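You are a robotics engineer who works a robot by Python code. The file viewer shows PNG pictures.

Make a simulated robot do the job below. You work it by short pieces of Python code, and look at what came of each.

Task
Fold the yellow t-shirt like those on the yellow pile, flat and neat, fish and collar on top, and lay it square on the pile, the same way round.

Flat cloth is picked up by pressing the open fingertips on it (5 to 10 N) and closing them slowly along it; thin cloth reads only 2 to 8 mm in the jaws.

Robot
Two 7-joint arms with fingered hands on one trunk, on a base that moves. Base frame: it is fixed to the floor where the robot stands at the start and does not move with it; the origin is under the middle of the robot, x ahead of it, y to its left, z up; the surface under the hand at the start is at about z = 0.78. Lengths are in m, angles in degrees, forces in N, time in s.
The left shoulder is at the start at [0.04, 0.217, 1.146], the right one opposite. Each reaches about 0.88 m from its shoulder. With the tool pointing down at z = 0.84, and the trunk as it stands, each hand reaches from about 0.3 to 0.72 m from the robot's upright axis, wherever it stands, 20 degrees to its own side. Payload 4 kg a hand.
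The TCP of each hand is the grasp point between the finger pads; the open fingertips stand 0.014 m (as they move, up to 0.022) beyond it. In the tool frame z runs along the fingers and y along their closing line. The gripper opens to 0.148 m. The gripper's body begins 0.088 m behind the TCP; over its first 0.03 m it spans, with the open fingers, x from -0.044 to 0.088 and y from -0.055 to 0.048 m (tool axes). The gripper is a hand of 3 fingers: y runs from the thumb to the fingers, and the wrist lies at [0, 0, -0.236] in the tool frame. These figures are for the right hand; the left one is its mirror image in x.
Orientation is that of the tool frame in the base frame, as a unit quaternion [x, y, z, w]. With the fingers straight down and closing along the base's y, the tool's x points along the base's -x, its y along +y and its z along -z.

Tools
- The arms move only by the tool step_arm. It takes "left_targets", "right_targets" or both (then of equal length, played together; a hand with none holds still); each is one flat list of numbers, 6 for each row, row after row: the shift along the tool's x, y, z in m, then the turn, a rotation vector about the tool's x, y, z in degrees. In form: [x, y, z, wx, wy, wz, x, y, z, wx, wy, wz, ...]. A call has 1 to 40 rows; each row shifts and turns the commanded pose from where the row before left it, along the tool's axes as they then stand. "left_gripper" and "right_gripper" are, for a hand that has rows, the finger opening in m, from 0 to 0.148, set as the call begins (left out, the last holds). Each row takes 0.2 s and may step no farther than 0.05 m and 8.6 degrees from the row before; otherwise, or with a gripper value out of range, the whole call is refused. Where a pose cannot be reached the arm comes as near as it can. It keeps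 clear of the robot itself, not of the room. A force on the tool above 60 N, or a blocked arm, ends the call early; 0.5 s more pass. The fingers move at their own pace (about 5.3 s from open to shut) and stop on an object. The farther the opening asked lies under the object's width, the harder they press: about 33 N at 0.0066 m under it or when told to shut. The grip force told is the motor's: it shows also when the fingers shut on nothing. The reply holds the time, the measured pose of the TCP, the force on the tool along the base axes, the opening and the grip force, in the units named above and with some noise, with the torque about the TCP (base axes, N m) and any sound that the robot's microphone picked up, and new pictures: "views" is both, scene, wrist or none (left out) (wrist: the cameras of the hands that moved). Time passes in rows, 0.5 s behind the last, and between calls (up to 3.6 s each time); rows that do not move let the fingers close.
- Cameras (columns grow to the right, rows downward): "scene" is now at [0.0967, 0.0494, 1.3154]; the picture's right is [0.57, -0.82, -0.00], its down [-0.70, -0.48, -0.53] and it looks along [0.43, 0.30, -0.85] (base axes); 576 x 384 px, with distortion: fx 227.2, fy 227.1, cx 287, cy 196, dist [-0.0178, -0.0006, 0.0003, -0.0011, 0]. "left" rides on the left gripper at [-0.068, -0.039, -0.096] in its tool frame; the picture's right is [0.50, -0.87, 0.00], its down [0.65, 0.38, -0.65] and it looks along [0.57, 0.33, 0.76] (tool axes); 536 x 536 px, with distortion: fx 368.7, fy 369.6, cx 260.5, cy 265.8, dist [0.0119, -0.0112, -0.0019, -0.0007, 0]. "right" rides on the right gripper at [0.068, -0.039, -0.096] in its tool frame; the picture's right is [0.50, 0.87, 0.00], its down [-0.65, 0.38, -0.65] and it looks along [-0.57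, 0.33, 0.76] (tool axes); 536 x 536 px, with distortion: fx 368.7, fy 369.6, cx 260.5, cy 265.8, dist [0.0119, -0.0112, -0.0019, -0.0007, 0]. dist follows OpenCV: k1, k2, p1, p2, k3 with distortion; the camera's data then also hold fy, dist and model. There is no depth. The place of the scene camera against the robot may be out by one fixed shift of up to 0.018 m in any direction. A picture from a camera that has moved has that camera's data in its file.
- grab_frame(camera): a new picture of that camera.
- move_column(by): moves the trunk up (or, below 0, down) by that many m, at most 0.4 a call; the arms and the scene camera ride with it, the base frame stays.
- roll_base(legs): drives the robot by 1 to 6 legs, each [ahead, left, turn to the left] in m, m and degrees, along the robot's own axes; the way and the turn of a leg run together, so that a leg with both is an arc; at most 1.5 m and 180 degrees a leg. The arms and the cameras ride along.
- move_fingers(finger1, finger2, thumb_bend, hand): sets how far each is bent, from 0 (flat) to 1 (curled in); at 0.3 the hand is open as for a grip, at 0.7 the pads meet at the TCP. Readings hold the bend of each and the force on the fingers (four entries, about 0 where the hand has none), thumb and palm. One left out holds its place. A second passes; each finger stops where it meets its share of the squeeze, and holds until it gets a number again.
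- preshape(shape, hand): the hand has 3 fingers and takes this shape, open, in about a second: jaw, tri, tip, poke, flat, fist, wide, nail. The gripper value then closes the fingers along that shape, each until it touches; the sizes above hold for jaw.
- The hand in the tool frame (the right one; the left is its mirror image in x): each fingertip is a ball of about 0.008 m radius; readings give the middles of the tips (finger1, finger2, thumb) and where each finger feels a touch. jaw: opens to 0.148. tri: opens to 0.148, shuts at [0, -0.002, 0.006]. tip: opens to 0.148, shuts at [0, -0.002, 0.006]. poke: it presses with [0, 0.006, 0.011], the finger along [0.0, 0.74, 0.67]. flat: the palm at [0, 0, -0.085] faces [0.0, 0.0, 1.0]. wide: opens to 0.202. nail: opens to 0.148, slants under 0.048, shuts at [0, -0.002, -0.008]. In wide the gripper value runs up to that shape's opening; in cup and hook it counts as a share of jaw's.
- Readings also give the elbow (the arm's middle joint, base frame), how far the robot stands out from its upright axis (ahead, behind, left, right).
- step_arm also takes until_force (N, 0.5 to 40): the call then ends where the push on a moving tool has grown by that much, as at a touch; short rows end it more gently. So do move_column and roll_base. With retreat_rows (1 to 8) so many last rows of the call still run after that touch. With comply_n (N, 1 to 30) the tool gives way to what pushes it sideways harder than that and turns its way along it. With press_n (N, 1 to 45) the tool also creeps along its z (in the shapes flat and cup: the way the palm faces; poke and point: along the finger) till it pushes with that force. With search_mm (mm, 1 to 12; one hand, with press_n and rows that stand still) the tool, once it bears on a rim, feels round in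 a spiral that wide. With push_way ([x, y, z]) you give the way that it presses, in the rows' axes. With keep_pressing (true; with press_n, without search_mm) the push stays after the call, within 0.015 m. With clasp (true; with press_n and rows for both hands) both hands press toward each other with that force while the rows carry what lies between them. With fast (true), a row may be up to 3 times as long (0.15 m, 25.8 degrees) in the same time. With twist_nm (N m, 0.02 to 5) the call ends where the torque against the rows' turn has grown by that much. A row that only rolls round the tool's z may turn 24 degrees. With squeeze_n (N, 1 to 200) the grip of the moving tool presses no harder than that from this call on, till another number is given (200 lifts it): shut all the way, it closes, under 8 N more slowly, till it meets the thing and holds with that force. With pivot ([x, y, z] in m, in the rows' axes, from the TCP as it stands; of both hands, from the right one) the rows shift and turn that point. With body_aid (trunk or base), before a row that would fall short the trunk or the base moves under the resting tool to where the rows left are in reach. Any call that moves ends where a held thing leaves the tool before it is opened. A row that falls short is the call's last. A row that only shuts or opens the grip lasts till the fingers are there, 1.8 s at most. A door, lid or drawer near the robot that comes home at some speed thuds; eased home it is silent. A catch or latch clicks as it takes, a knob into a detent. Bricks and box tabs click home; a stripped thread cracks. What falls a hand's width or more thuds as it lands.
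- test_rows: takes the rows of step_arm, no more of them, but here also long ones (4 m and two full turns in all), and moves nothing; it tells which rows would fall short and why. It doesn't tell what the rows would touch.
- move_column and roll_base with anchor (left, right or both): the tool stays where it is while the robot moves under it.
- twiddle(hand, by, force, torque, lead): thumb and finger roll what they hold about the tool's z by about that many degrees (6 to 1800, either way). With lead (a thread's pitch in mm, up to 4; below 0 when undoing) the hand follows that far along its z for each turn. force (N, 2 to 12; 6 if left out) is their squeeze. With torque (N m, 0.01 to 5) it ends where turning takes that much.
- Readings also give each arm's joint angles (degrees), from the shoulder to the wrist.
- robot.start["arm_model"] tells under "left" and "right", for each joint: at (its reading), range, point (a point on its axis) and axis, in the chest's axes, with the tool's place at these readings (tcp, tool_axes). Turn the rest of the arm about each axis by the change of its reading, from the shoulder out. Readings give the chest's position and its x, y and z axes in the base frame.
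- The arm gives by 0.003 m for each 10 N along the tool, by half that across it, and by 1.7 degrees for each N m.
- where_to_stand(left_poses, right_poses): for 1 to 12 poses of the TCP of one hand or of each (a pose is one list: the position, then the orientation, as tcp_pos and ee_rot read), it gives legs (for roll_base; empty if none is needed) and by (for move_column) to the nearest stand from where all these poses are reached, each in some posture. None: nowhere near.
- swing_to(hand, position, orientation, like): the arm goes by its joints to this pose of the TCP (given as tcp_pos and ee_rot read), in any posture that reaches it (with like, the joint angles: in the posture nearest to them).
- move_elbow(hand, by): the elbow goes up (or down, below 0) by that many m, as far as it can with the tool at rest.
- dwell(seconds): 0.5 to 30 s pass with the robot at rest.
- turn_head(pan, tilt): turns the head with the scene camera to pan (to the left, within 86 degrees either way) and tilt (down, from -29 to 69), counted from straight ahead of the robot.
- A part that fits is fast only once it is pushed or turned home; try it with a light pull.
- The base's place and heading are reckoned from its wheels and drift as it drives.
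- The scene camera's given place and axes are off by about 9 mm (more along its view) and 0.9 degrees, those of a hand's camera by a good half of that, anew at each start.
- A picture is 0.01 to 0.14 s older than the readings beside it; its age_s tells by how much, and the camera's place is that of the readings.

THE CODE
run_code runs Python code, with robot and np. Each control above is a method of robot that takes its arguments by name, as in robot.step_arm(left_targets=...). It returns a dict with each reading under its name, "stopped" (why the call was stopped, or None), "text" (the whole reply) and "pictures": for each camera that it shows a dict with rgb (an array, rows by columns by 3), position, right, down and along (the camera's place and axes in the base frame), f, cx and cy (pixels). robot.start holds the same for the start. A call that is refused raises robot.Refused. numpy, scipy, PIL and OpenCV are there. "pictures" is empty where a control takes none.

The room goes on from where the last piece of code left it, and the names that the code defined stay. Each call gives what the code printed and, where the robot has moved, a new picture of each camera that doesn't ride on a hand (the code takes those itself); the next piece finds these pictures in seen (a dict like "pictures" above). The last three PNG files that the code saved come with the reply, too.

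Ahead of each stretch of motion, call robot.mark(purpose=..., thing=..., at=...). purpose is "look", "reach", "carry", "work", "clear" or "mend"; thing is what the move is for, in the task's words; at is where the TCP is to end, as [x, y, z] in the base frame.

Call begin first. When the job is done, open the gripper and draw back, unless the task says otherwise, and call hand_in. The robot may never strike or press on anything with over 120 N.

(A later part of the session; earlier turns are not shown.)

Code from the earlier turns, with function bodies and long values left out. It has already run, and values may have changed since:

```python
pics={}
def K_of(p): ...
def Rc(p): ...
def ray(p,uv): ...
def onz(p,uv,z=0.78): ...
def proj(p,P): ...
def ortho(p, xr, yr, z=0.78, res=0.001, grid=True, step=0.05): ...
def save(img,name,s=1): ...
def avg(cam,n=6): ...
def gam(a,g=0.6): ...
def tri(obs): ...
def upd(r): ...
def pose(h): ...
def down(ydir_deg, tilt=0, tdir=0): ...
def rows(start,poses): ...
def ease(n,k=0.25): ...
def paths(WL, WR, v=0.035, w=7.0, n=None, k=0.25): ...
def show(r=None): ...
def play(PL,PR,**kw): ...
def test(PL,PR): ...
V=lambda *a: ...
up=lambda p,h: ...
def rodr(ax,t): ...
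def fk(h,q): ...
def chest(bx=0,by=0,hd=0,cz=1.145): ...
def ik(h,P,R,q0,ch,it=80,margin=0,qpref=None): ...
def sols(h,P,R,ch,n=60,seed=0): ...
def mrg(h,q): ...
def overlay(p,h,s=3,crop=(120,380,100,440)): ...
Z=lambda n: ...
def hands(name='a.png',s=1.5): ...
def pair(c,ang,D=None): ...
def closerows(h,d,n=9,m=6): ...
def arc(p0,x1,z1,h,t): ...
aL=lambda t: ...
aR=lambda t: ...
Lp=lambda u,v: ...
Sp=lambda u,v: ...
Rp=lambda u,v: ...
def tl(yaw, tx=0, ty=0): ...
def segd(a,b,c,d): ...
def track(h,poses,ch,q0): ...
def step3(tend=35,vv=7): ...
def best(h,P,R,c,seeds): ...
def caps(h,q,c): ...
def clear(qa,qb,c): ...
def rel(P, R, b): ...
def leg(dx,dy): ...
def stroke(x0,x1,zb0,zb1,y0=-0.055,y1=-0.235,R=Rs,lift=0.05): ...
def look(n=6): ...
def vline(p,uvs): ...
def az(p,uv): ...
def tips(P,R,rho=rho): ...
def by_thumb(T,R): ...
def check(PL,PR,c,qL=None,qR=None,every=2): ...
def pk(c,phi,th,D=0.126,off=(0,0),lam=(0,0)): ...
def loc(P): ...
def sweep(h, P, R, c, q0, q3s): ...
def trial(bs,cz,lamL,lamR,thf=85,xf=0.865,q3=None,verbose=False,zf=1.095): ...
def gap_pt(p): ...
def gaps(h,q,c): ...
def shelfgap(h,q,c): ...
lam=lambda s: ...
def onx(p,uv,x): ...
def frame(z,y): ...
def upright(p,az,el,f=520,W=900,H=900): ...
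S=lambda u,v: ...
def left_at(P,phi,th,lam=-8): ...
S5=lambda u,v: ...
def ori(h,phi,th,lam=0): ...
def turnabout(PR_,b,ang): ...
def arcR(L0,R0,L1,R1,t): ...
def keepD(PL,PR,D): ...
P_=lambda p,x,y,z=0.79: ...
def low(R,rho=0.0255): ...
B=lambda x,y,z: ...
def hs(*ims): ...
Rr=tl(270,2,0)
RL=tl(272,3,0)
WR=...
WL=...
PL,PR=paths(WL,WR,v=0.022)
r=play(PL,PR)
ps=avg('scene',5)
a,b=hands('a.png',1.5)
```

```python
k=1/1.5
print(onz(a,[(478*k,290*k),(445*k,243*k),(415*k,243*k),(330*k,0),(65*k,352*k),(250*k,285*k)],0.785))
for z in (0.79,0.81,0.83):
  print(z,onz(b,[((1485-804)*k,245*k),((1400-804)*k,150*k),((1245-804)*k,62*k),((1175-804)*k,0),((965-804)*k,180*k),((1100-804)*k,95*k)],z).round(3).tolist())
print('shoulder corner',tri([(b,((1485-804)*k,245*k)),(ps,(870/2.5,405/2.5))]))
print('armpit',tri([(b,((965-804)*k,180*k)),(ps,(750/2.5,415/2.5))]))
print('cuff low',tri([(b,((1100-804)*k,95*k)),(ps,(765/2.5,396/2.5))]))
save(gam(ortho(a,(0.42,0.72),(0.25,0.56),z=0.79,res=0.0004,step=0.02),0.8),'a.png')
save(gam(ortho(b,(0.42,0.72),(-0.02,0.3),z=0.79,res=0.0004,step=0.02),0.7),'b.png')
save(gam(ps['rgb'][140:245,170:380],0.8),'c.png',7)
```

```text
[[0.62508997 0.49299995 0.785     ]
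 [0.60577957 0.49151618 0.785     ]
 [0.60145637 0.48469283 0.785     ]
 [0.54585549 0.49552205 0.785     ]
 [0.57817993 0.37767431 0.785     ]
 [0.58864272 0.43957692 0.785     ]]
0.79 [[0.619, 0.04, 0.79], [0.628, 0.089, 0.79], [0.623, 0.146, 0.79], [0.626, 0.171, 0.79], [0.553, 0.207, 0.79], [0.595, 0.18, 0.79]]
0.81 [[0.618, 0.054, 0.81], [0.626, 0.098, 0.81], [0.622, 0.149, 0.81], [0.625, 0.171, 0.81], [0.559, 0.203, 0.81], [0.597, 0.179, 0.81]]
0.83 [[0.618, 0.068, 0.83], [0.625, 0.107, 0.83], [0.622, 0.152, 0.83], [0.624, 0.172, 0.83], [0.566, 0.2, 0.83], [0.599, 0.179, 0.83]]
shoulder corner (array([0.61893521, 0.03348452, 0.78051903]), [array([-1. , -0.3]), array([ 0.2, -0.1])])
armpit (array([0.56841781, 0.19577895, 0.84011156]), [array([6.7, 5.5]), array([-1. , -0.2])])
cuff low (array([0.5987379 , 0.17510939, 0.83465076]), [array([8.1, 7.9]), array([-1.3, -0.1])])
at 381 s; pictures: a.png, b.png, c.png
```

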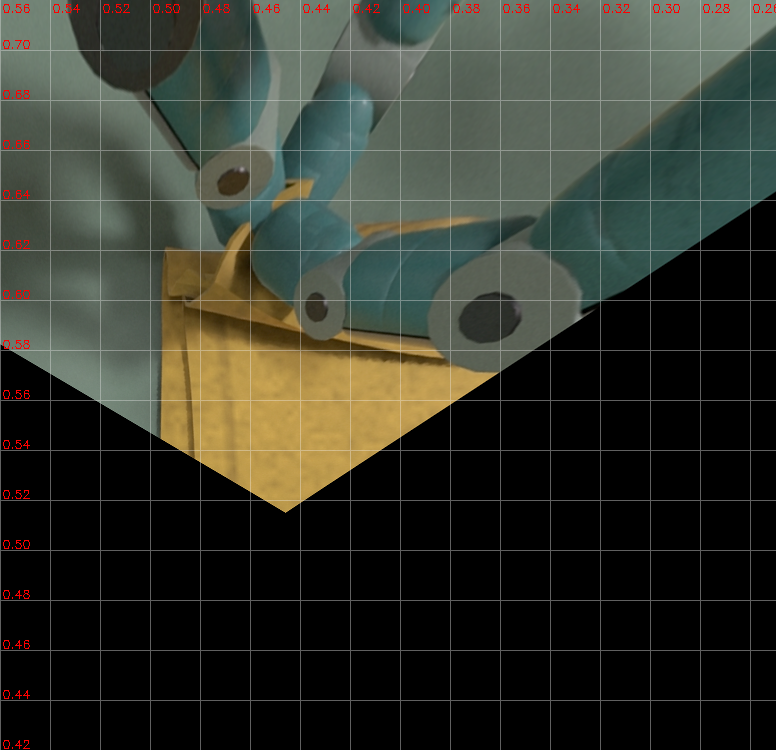

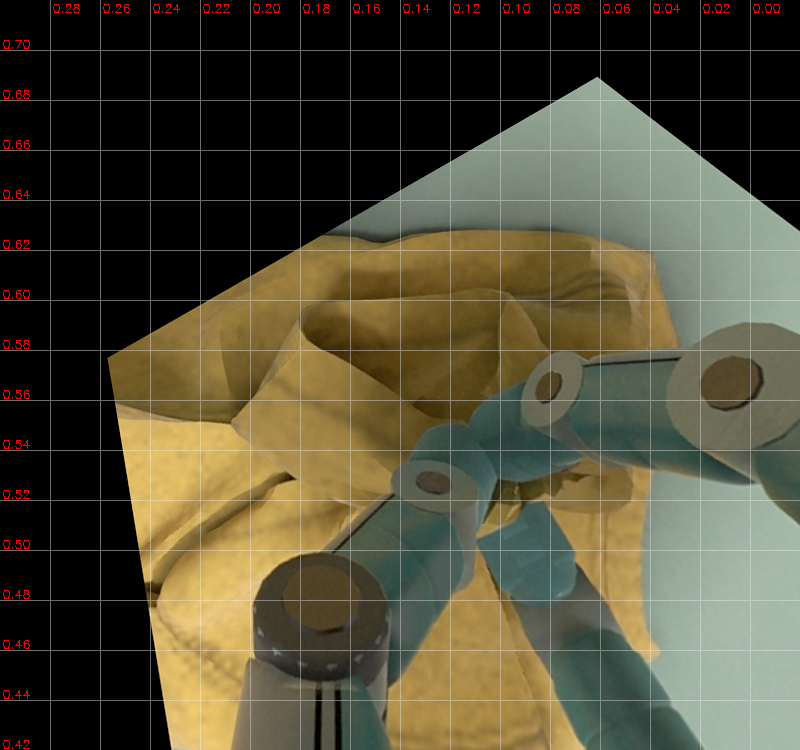

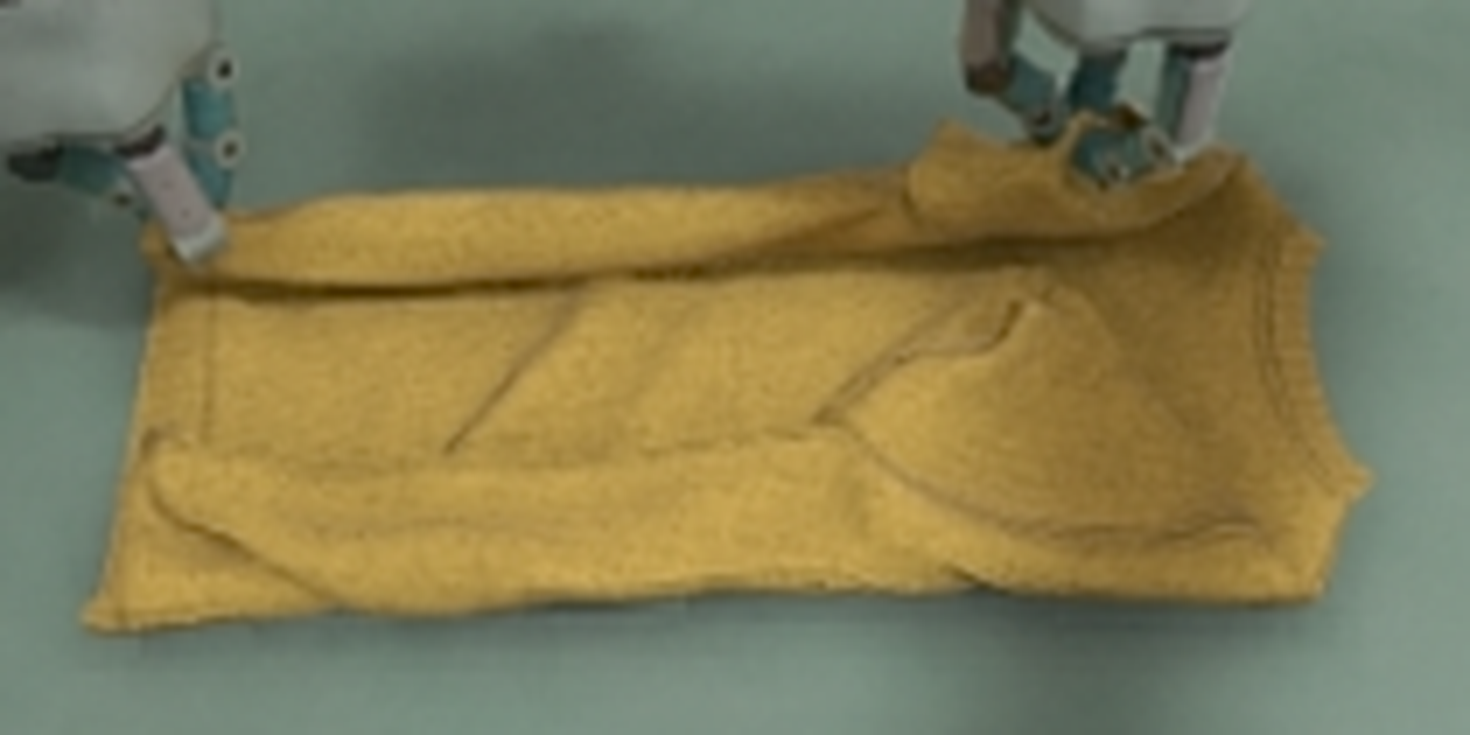

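```python
robot.mark(purpose='work',thing='lay the far flap of the yellow t-shirt down',at=[0.51,0.139,0.824])
WR=[pose('right'),(V(0.532,0.137,0.848),tl(270,18,0)),(V(0.51,0.139,0.824),tl(270,28,0))]
WL=[pose('left'),(V(0.588,0.474,0.822),tl(270,17,0)),(V(0.576,0.474,0.815),tl(270,26,0))]
PL,PR=paths(WL,WR,v=0.018,w=4)
print(len(PL)); test(PL,PR)
print(low(tl(270,28,0),0.02),low(tl(270,26,0),0.02))
r=play(PL,PR);show(r)
ps=avg('scene',5);a,b=hands('a.png',1.5)
save(gam(ps['rgb'][140:245,170:380],0.8),'c.png',7)
save(ortho(ps,(0.33,0.73),(-0.05,0.6),z=0.79,res=0.0006),'o.png')
```

```text
6
every row is in reach
[-0.01247582 -0.01       -0.02142893] [-0.01293689 -0.01       -0.02098535]
stopped: None t 383.2
left [0.5762, 0.4745, 0.8151] z-axis [ 0.44 -0.   -0.9 ] F [0.0, -0.4, 1.0] open 0.0019 grip 33.1 q [98.2, 40.2, -121.6, 119.4, 73.3, -73.6, 23.7] elb [0.395, 0.714, 1.155]
right [0.51, 0.1393, 0.8234] z-axis [ 0.47 -0.   -0.88] F [0.0, 0.3, 0.5] open 0.0 grip 33.0 q [96.4, 33.3, -120.0, 132.8, -159.9, 89.1, -6.3] elb [0.411, -0.115, 1.149]
base [0.0537, 0.2819, -0.4] chest [0.0612, 0.2846, 1.1271]
   left joints allow a turn about the tool's z of : [200.0, -150.0]
   right joints allow a turn about the tool's z of : [190.0, -190.0]
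at 384 s; pictures: scene, a.png, c.png, o.png
```

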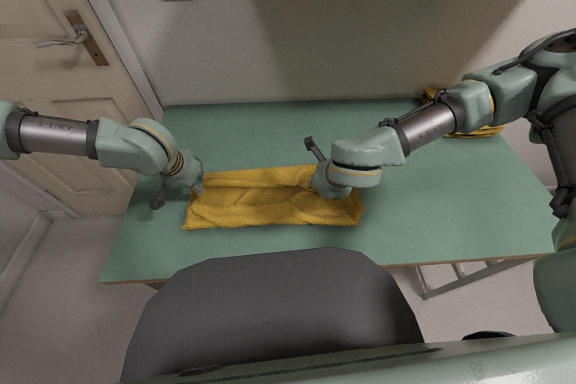

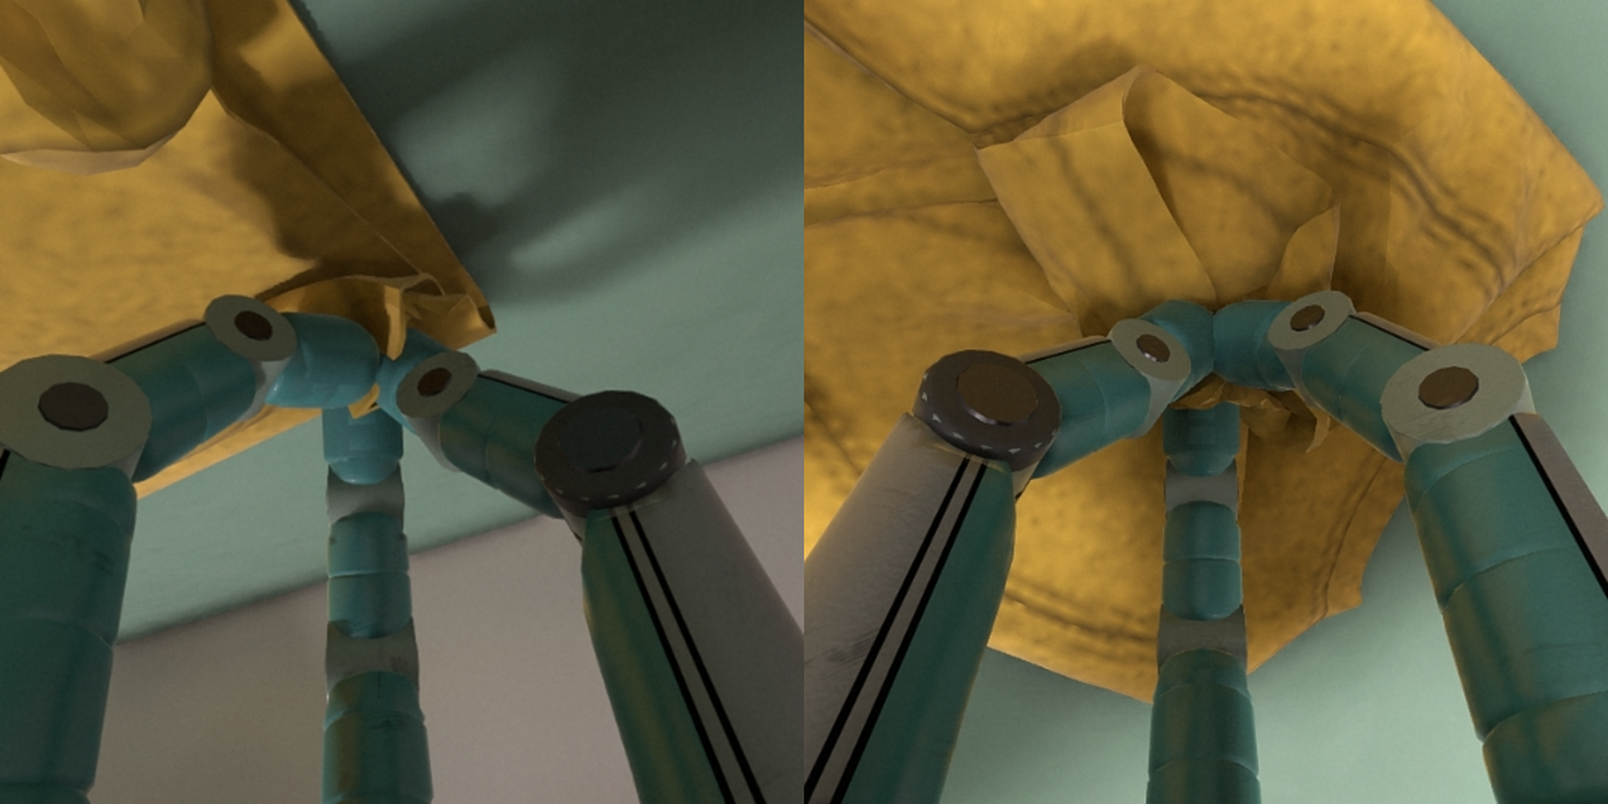

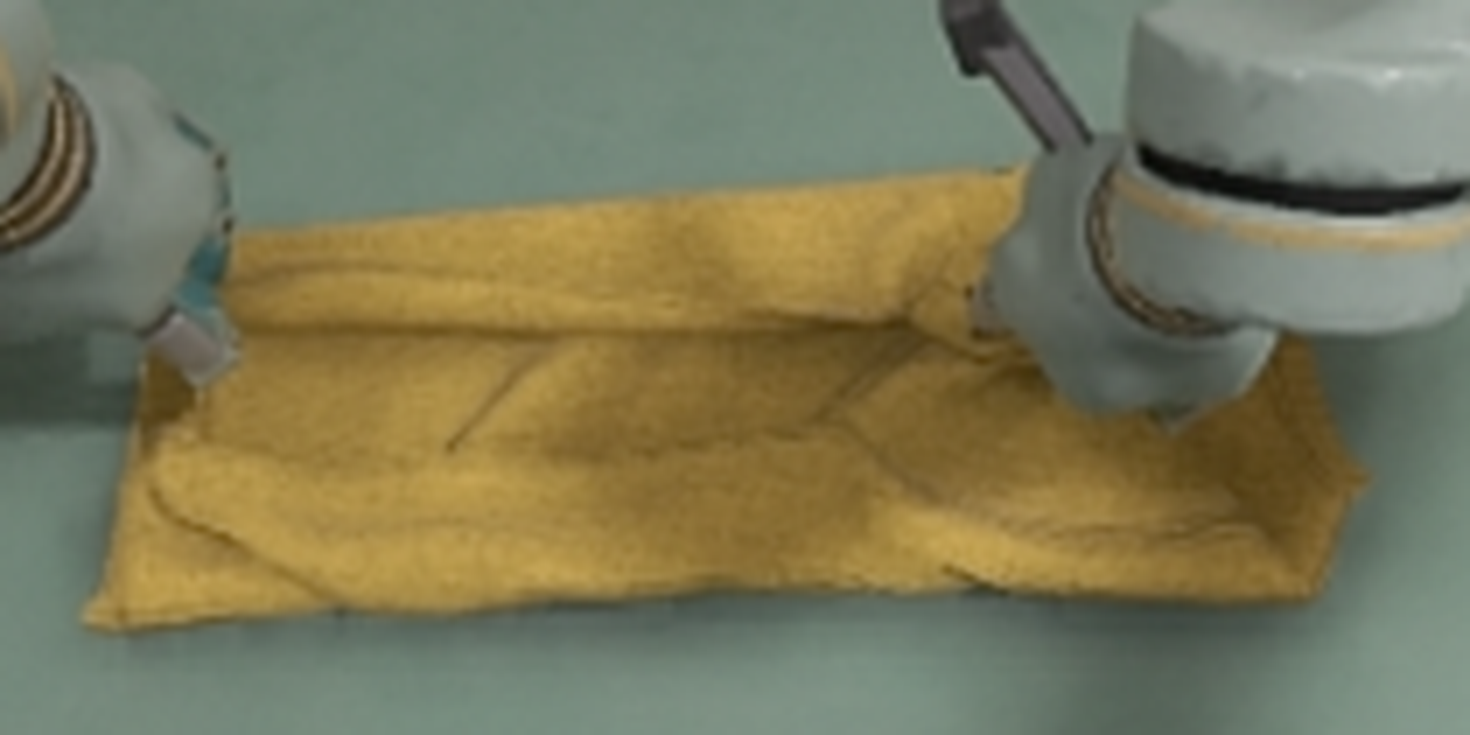

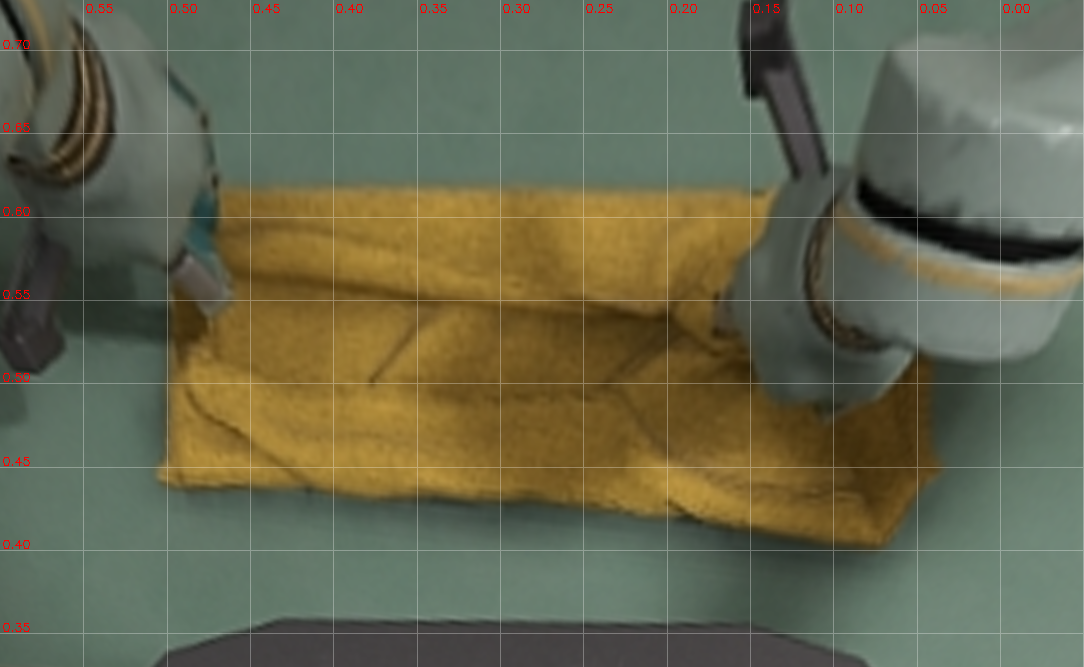

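```python
robot.mark(purpose='clear',thing='let go of the far flap',at=[0.51,0.139,0.83])
PL=[(pose('left')[0]+V(0,0,0.001*(i+1)),pose('left')[1]) for i in range(7)]
PR=[(pose('right')[0]+V(0,0,0.0008*(i+1)),pose('right')[1]) for i in range(7)]
r=play(PL,PR,left_gripper=0.036,right_gripper=0.036);show(r)
ps=avg('scene',5);a,b=hands('a.png',1.5)
save(gam(ps['rgb'][140:245,170:380],0.8),'c.png',7)
```

```text
stopped: None t 385.9
left [0.5755, 0.4748, 0.8214] z-axis [ 0.44 -0.   -0.9 ] F [-0.5, -0.1, 0.1] open 0.0364 grip 0.0 q [99.1, 40.4, -121.5, 120.0, 74.2, -73.9, 23.5] elb [0.394, 0.715, 1.159]
right [0.5102, 0.1391, 0.829] z-axis [ 0.47 -0.   -0.88] F [-0.1, 0.3, 0.1] open 0.0347 grip 0.0 q [97.1, 33.5, -119.6, 133.1, -159.0, 89.2, -6.7] elb [0.411, -0.116, 1.153]
base [0.0537, 0.2819, -0.4] chest [0.0611, 0.2846, 1.1271]
   left joints allow a turn about the tool's z of : [200.0, -150.0]
   right joints allow a turn about the tool's z of : [190.0, -190.0]
at 386 s; pictures: scene, a.png, c.png
```

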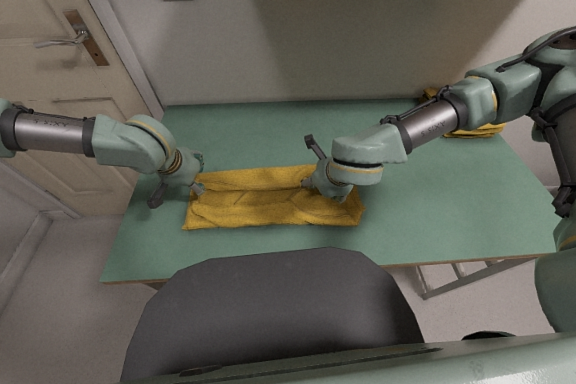

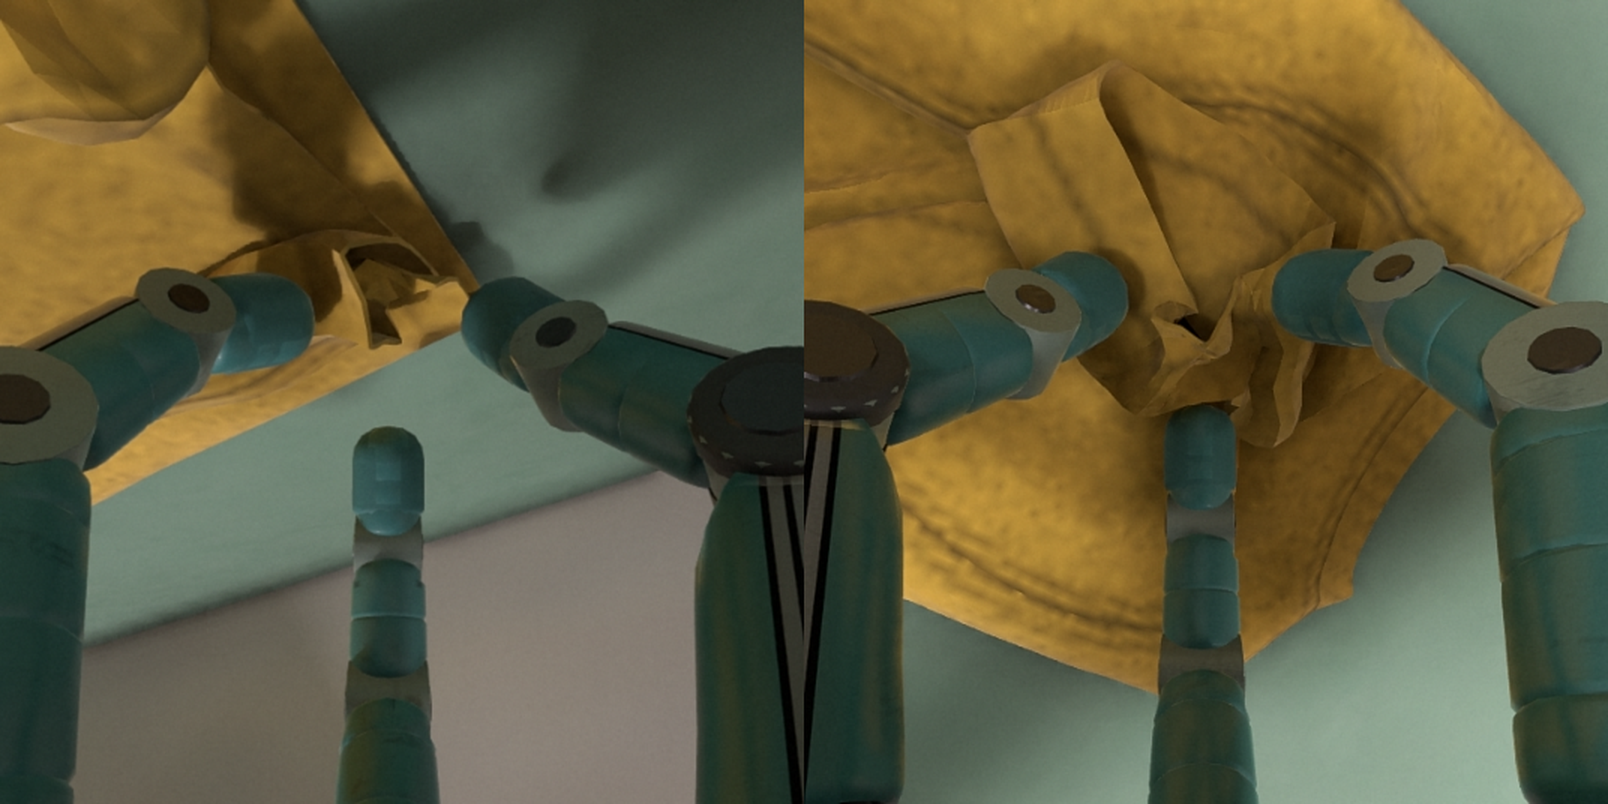

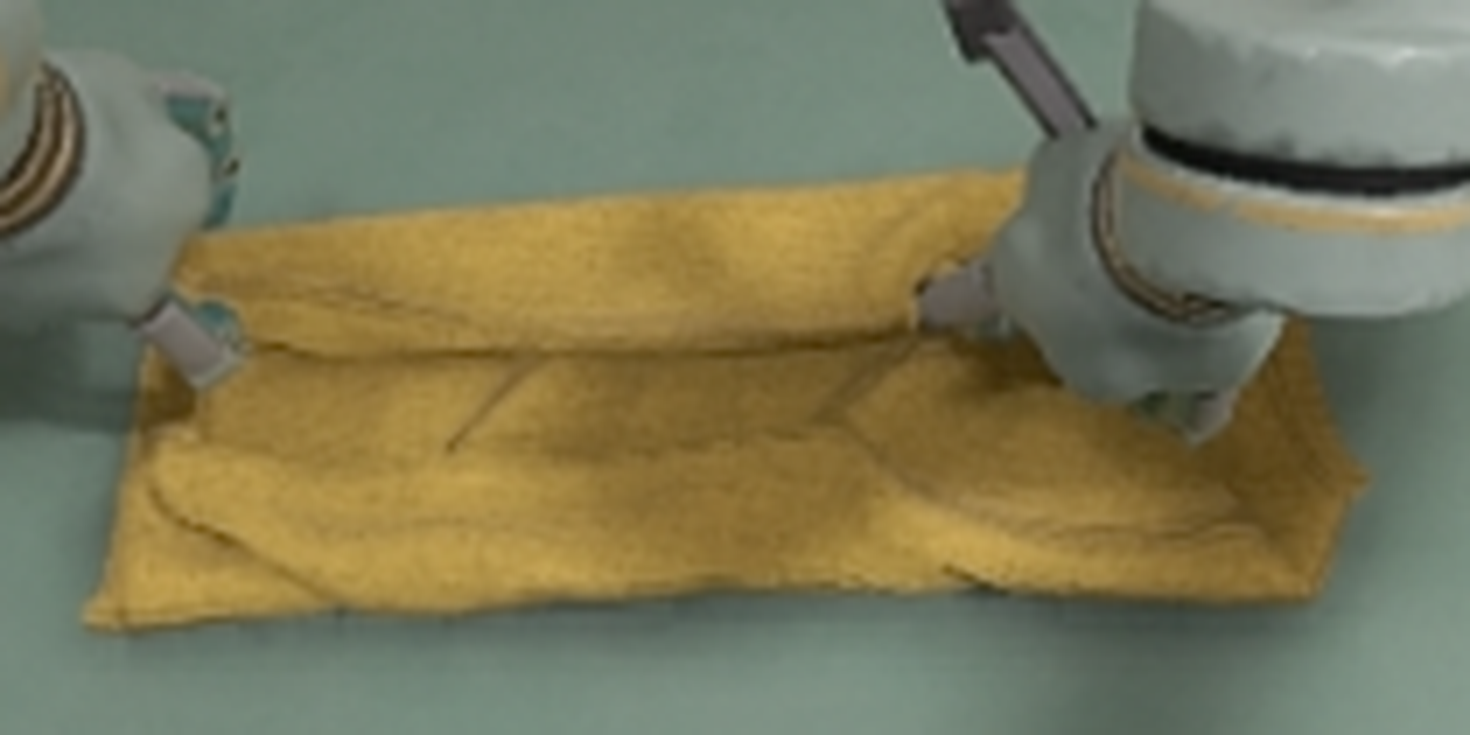

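```python
save(gam(ortho(a,(0.46,0.68),(0.36,0.54),z=0.795,res=0.00025,step=0.02),0.7),'a.png')
save(gam(ortho(b,(0.42,0.64),(0.0,0.26),z=0.80,res=0.00025,step=0.02),0.7),'b.png')
```

```text
at 386 s; pictures: a.png, b.png
```

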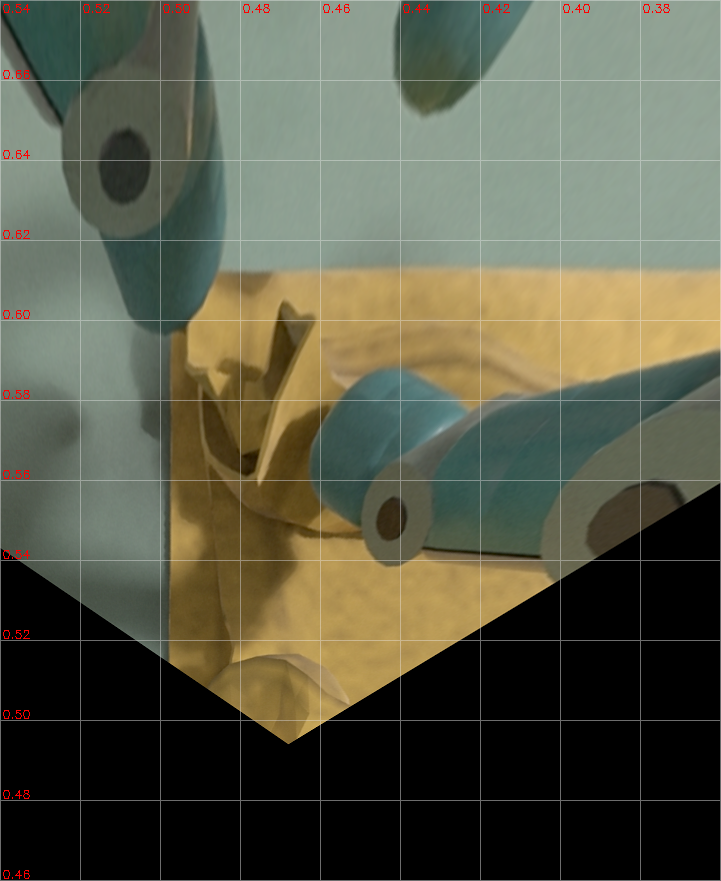

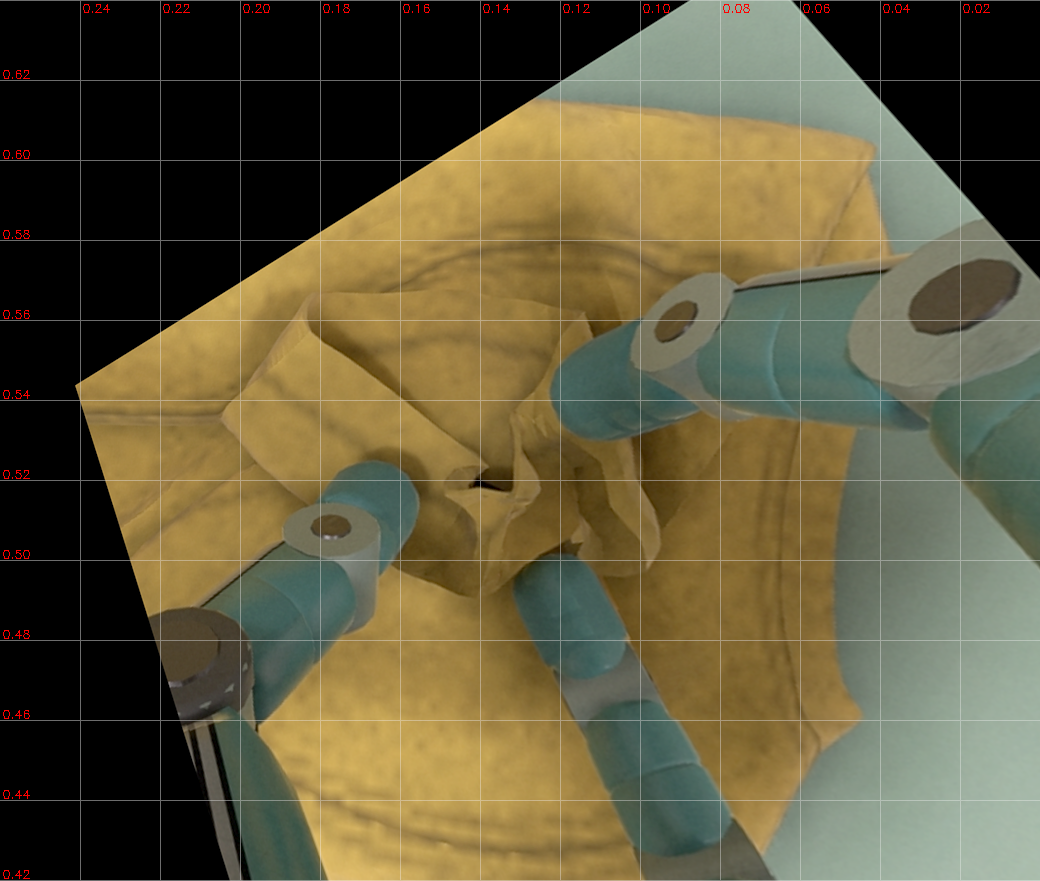

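```python
robot.mark(purpose='work',thing='smooth the far sleeve and hem corner flat',at=[0.455,0.143,0.85])
R0=tl(270,2,0)
WR=[pose('right'),(V(0.535,0.142,0.848),tl(270,18,0)),(V(0.588,0.146,0.832),tl(270,5,0)),(V(0.592,0.146,0.8075),R0),(V(0.55,0.145,0.8075),R0),(V(0.50,0.143,0.8085),R0),(V(0.462,0.141,0.809),R0),(V(0.452,0.143,0.86),R0)]
WL=[pose('left'),(V(0.592,0.473,0.842),tl(270,17,0)),(V(0.632,0.469,0.828),tl(270,5,0)),(V(0.632,0.468,0.8055),R0),(V(0.60,0.468,0.8055),R0),(V(0.565,0.468,0.8055),R0),(V(0.54,0.468,0.807),R0),(V(0.532,0.47,0.86),R0)]
PL,PR=paths(WL,WR,v=0.018,w=5)
print(len(PL)); test(PL,PR)
r=play(PL,PR);show(r)
ps=avg('scene',5);a,b=hands('a.png',1.5)
save(gam(ps['rgb'][140:245,170:380],0.8),'c.png',7)
```

```text
21
every row is in reach
stopped: None t 390.7
left [0.5324, 0.4696, 0.8603] z-axis [ 0.04 -0.   -1.  ] F [-0.1, 0.3, -0.2] open 0.0364 grip 0.1 q [108.2, 36.9, -121.9, 110.4, 116.5, -76.6, 1.0] elb [0.397, 0.696, 1.209]
right [0.4525, 0.1429, 0.8609] z-axis [ 0.04 -0.   -1.  ] F [0.0, -0.1, -1.1] open 0.0337 grip 0.1 q [102.5, 34.6, -112.1, 126.0, -117.7, 85.7, -25.3] elb [0.404, -0.12, 1.185]
base [0.0537, 0.2819, -0.4] chest [0.0612, 0.2845, 1.1268]
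   left joints allow a turn about the tool's z of : [210.0, -180.0]
   right joints allow a turn about the tool's z of : [240.0, -150.0]
at 391 s; pictures: scene, a.png, c.png
```

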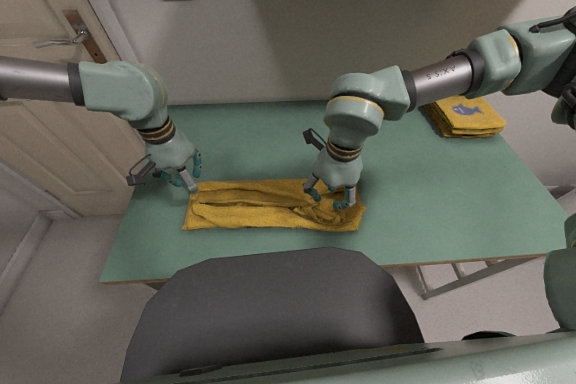

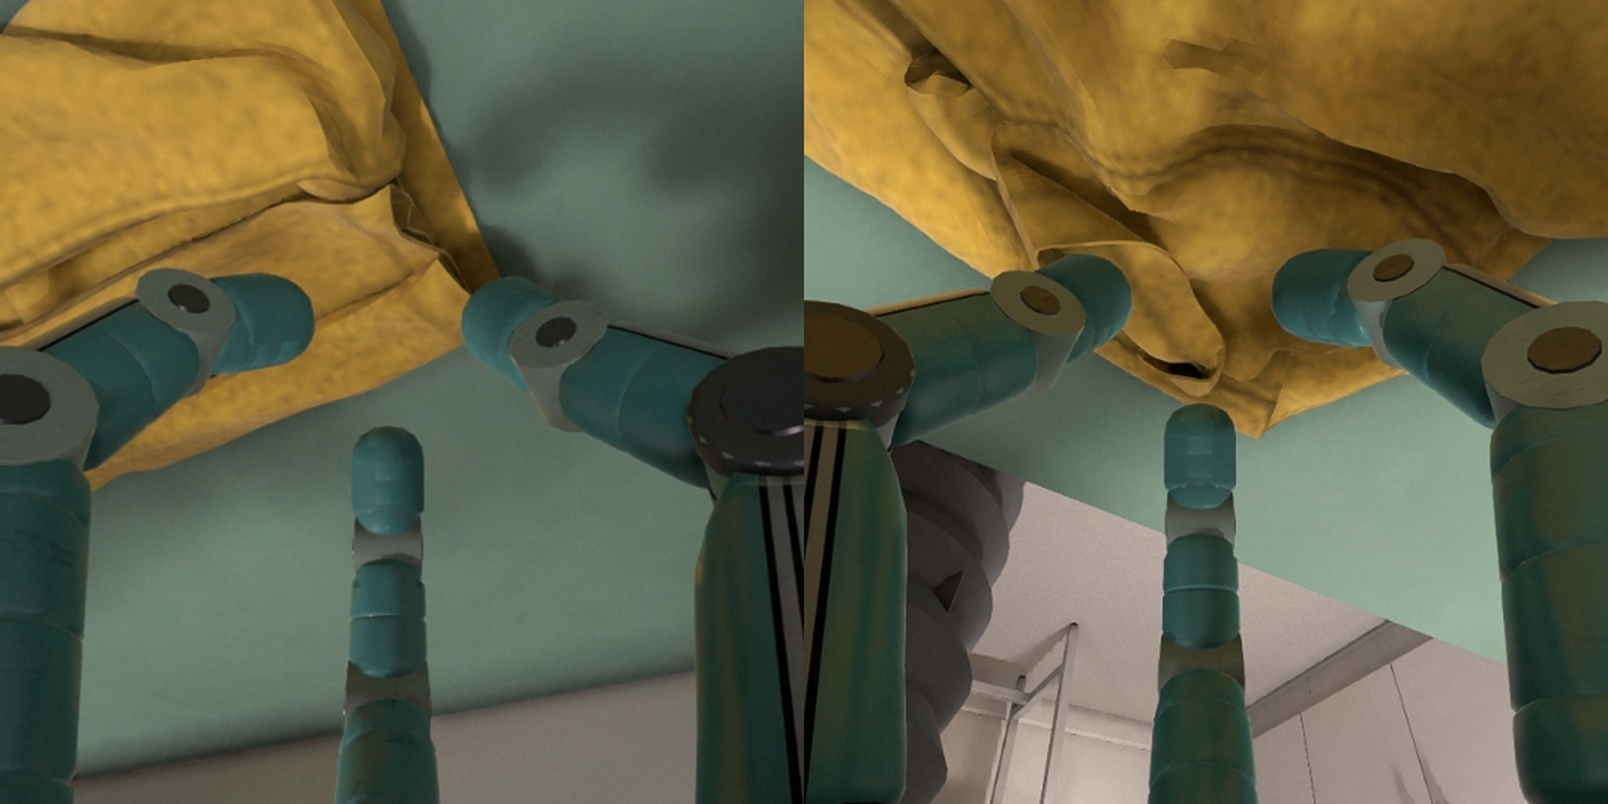

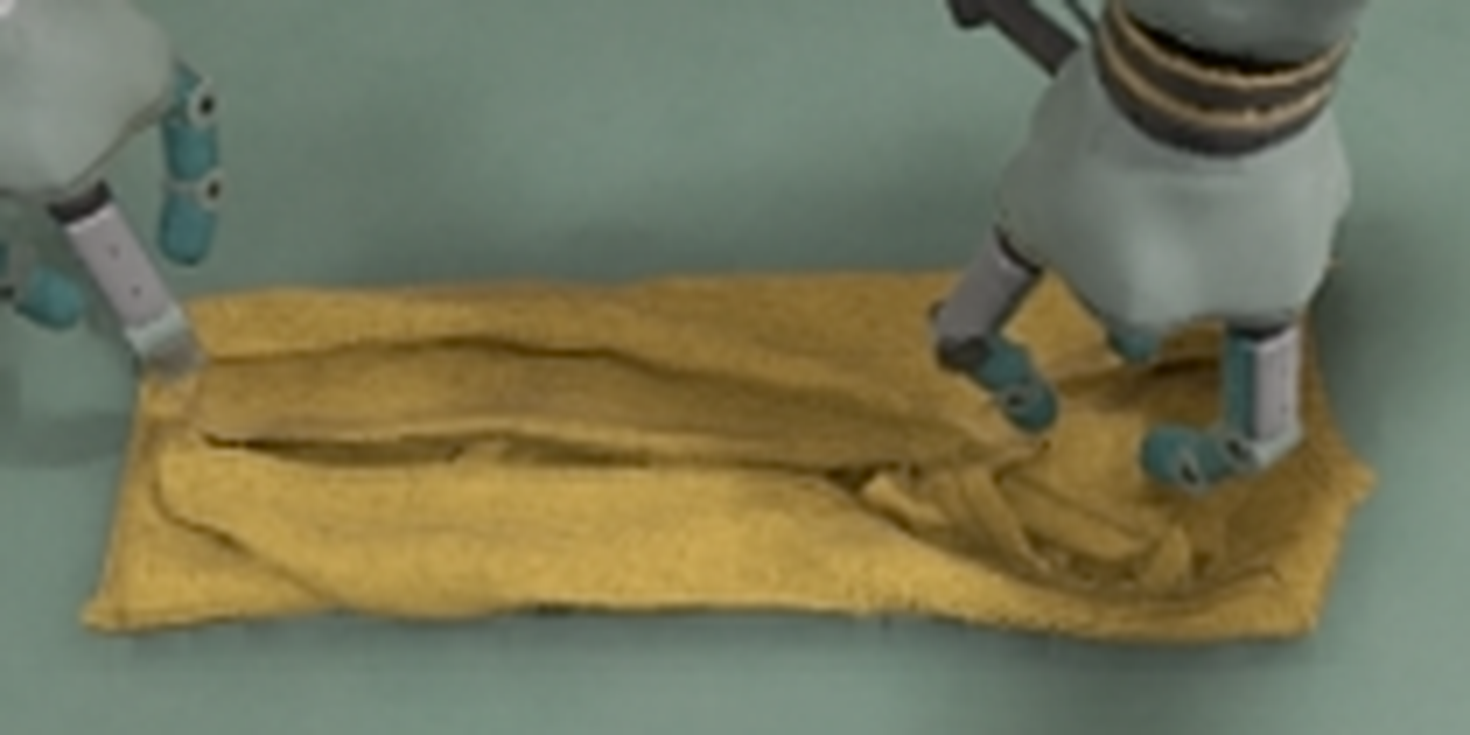

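```python
save(gam(ortho(ps,(0.33,0.73),(-0.05,0.6),z=0.79,res=0.0005),0.8),'o.png')
save(gam(ortho(a,(0.40,0.66),(0.26,0.54),z=0.792,res=0.0003,step=0.02),0.7),'a.png')
save(gam(ortho(b,(0.36,0.64),(0.0,0.32),z=0.795,res=0.0003,step=0.02),0.7),'b.png')
```

```text
at 391 s; pictures: o.png, a.png, b.png
```

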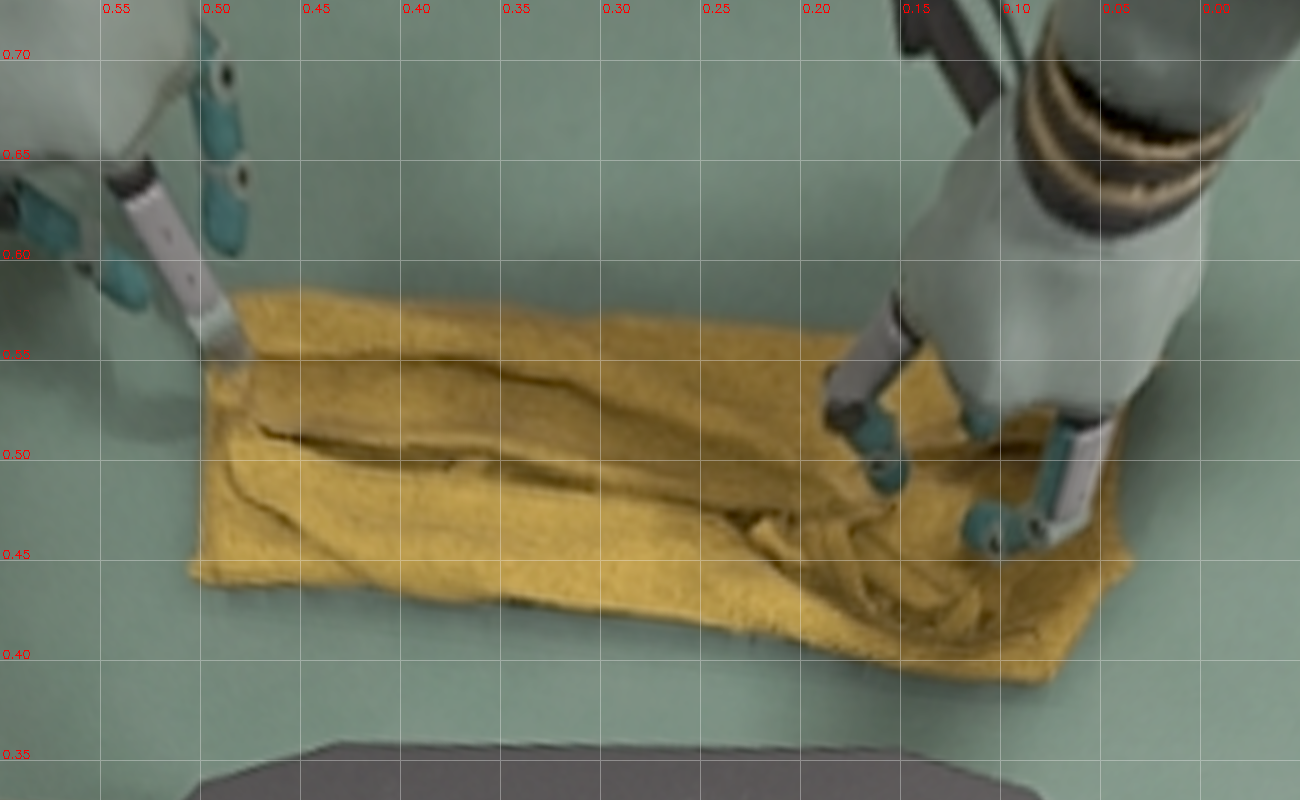

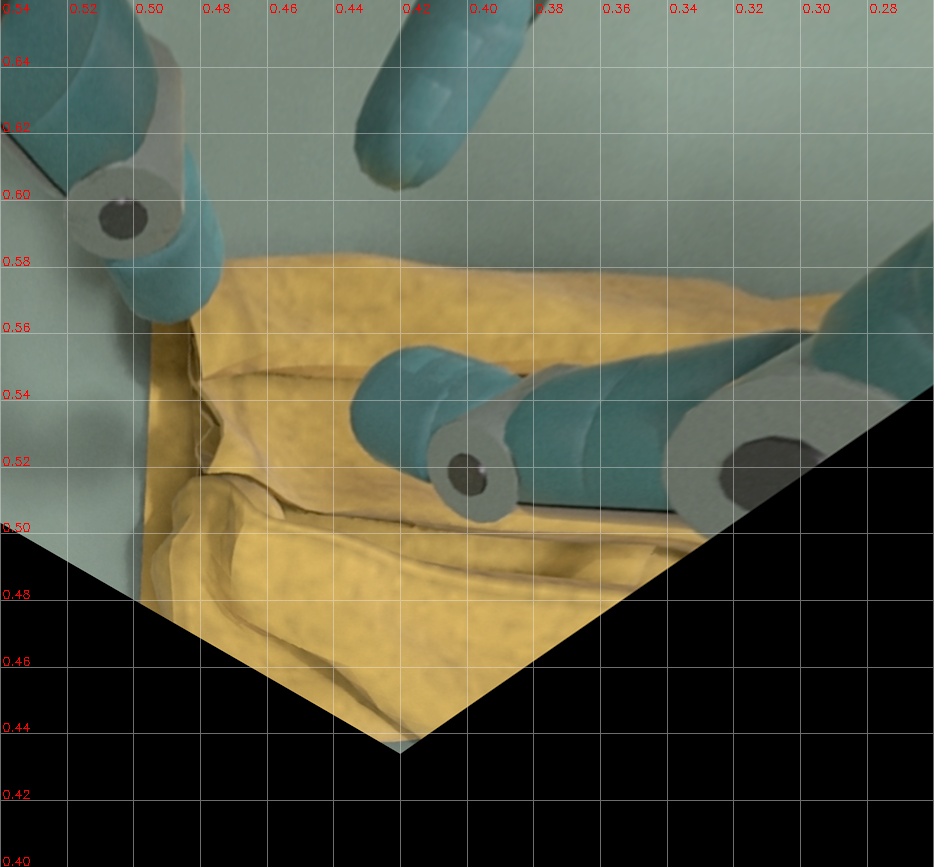

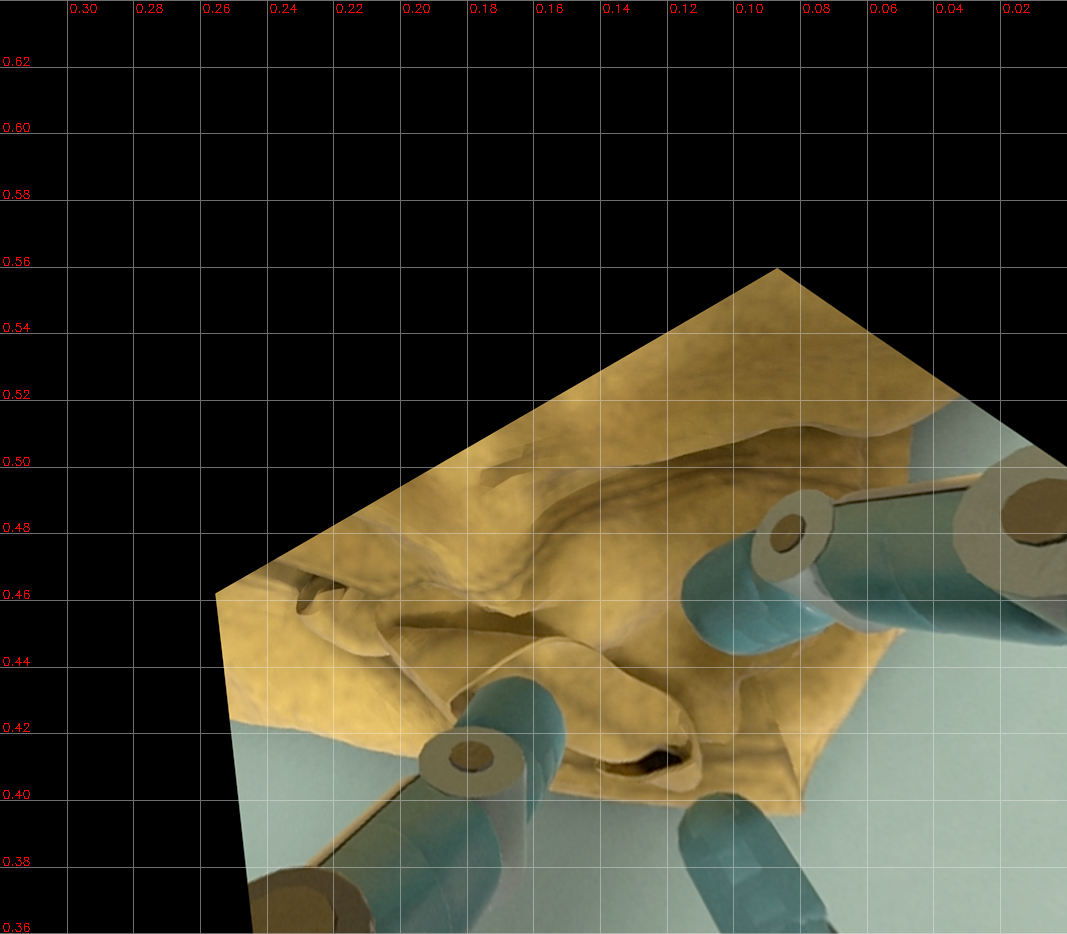

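```python
a=avg('left',8);b=avg('right',8);ps=avg('scene',10);pics['m_l']=a;pics['m_r']=b;pics['m_s']=ps
save(gam(b['rgb'][0:320,20:420],0.65),'b.png',3.5)
save(gam(a['rgb'][0:320,0:400],0.65),'a.png',3.5)
save(gam(ps['rgb'][170:240,280:375],0.7),'c.png',14)
```

```text
at 391 s; pictures: b.png, a.png, c.png
```

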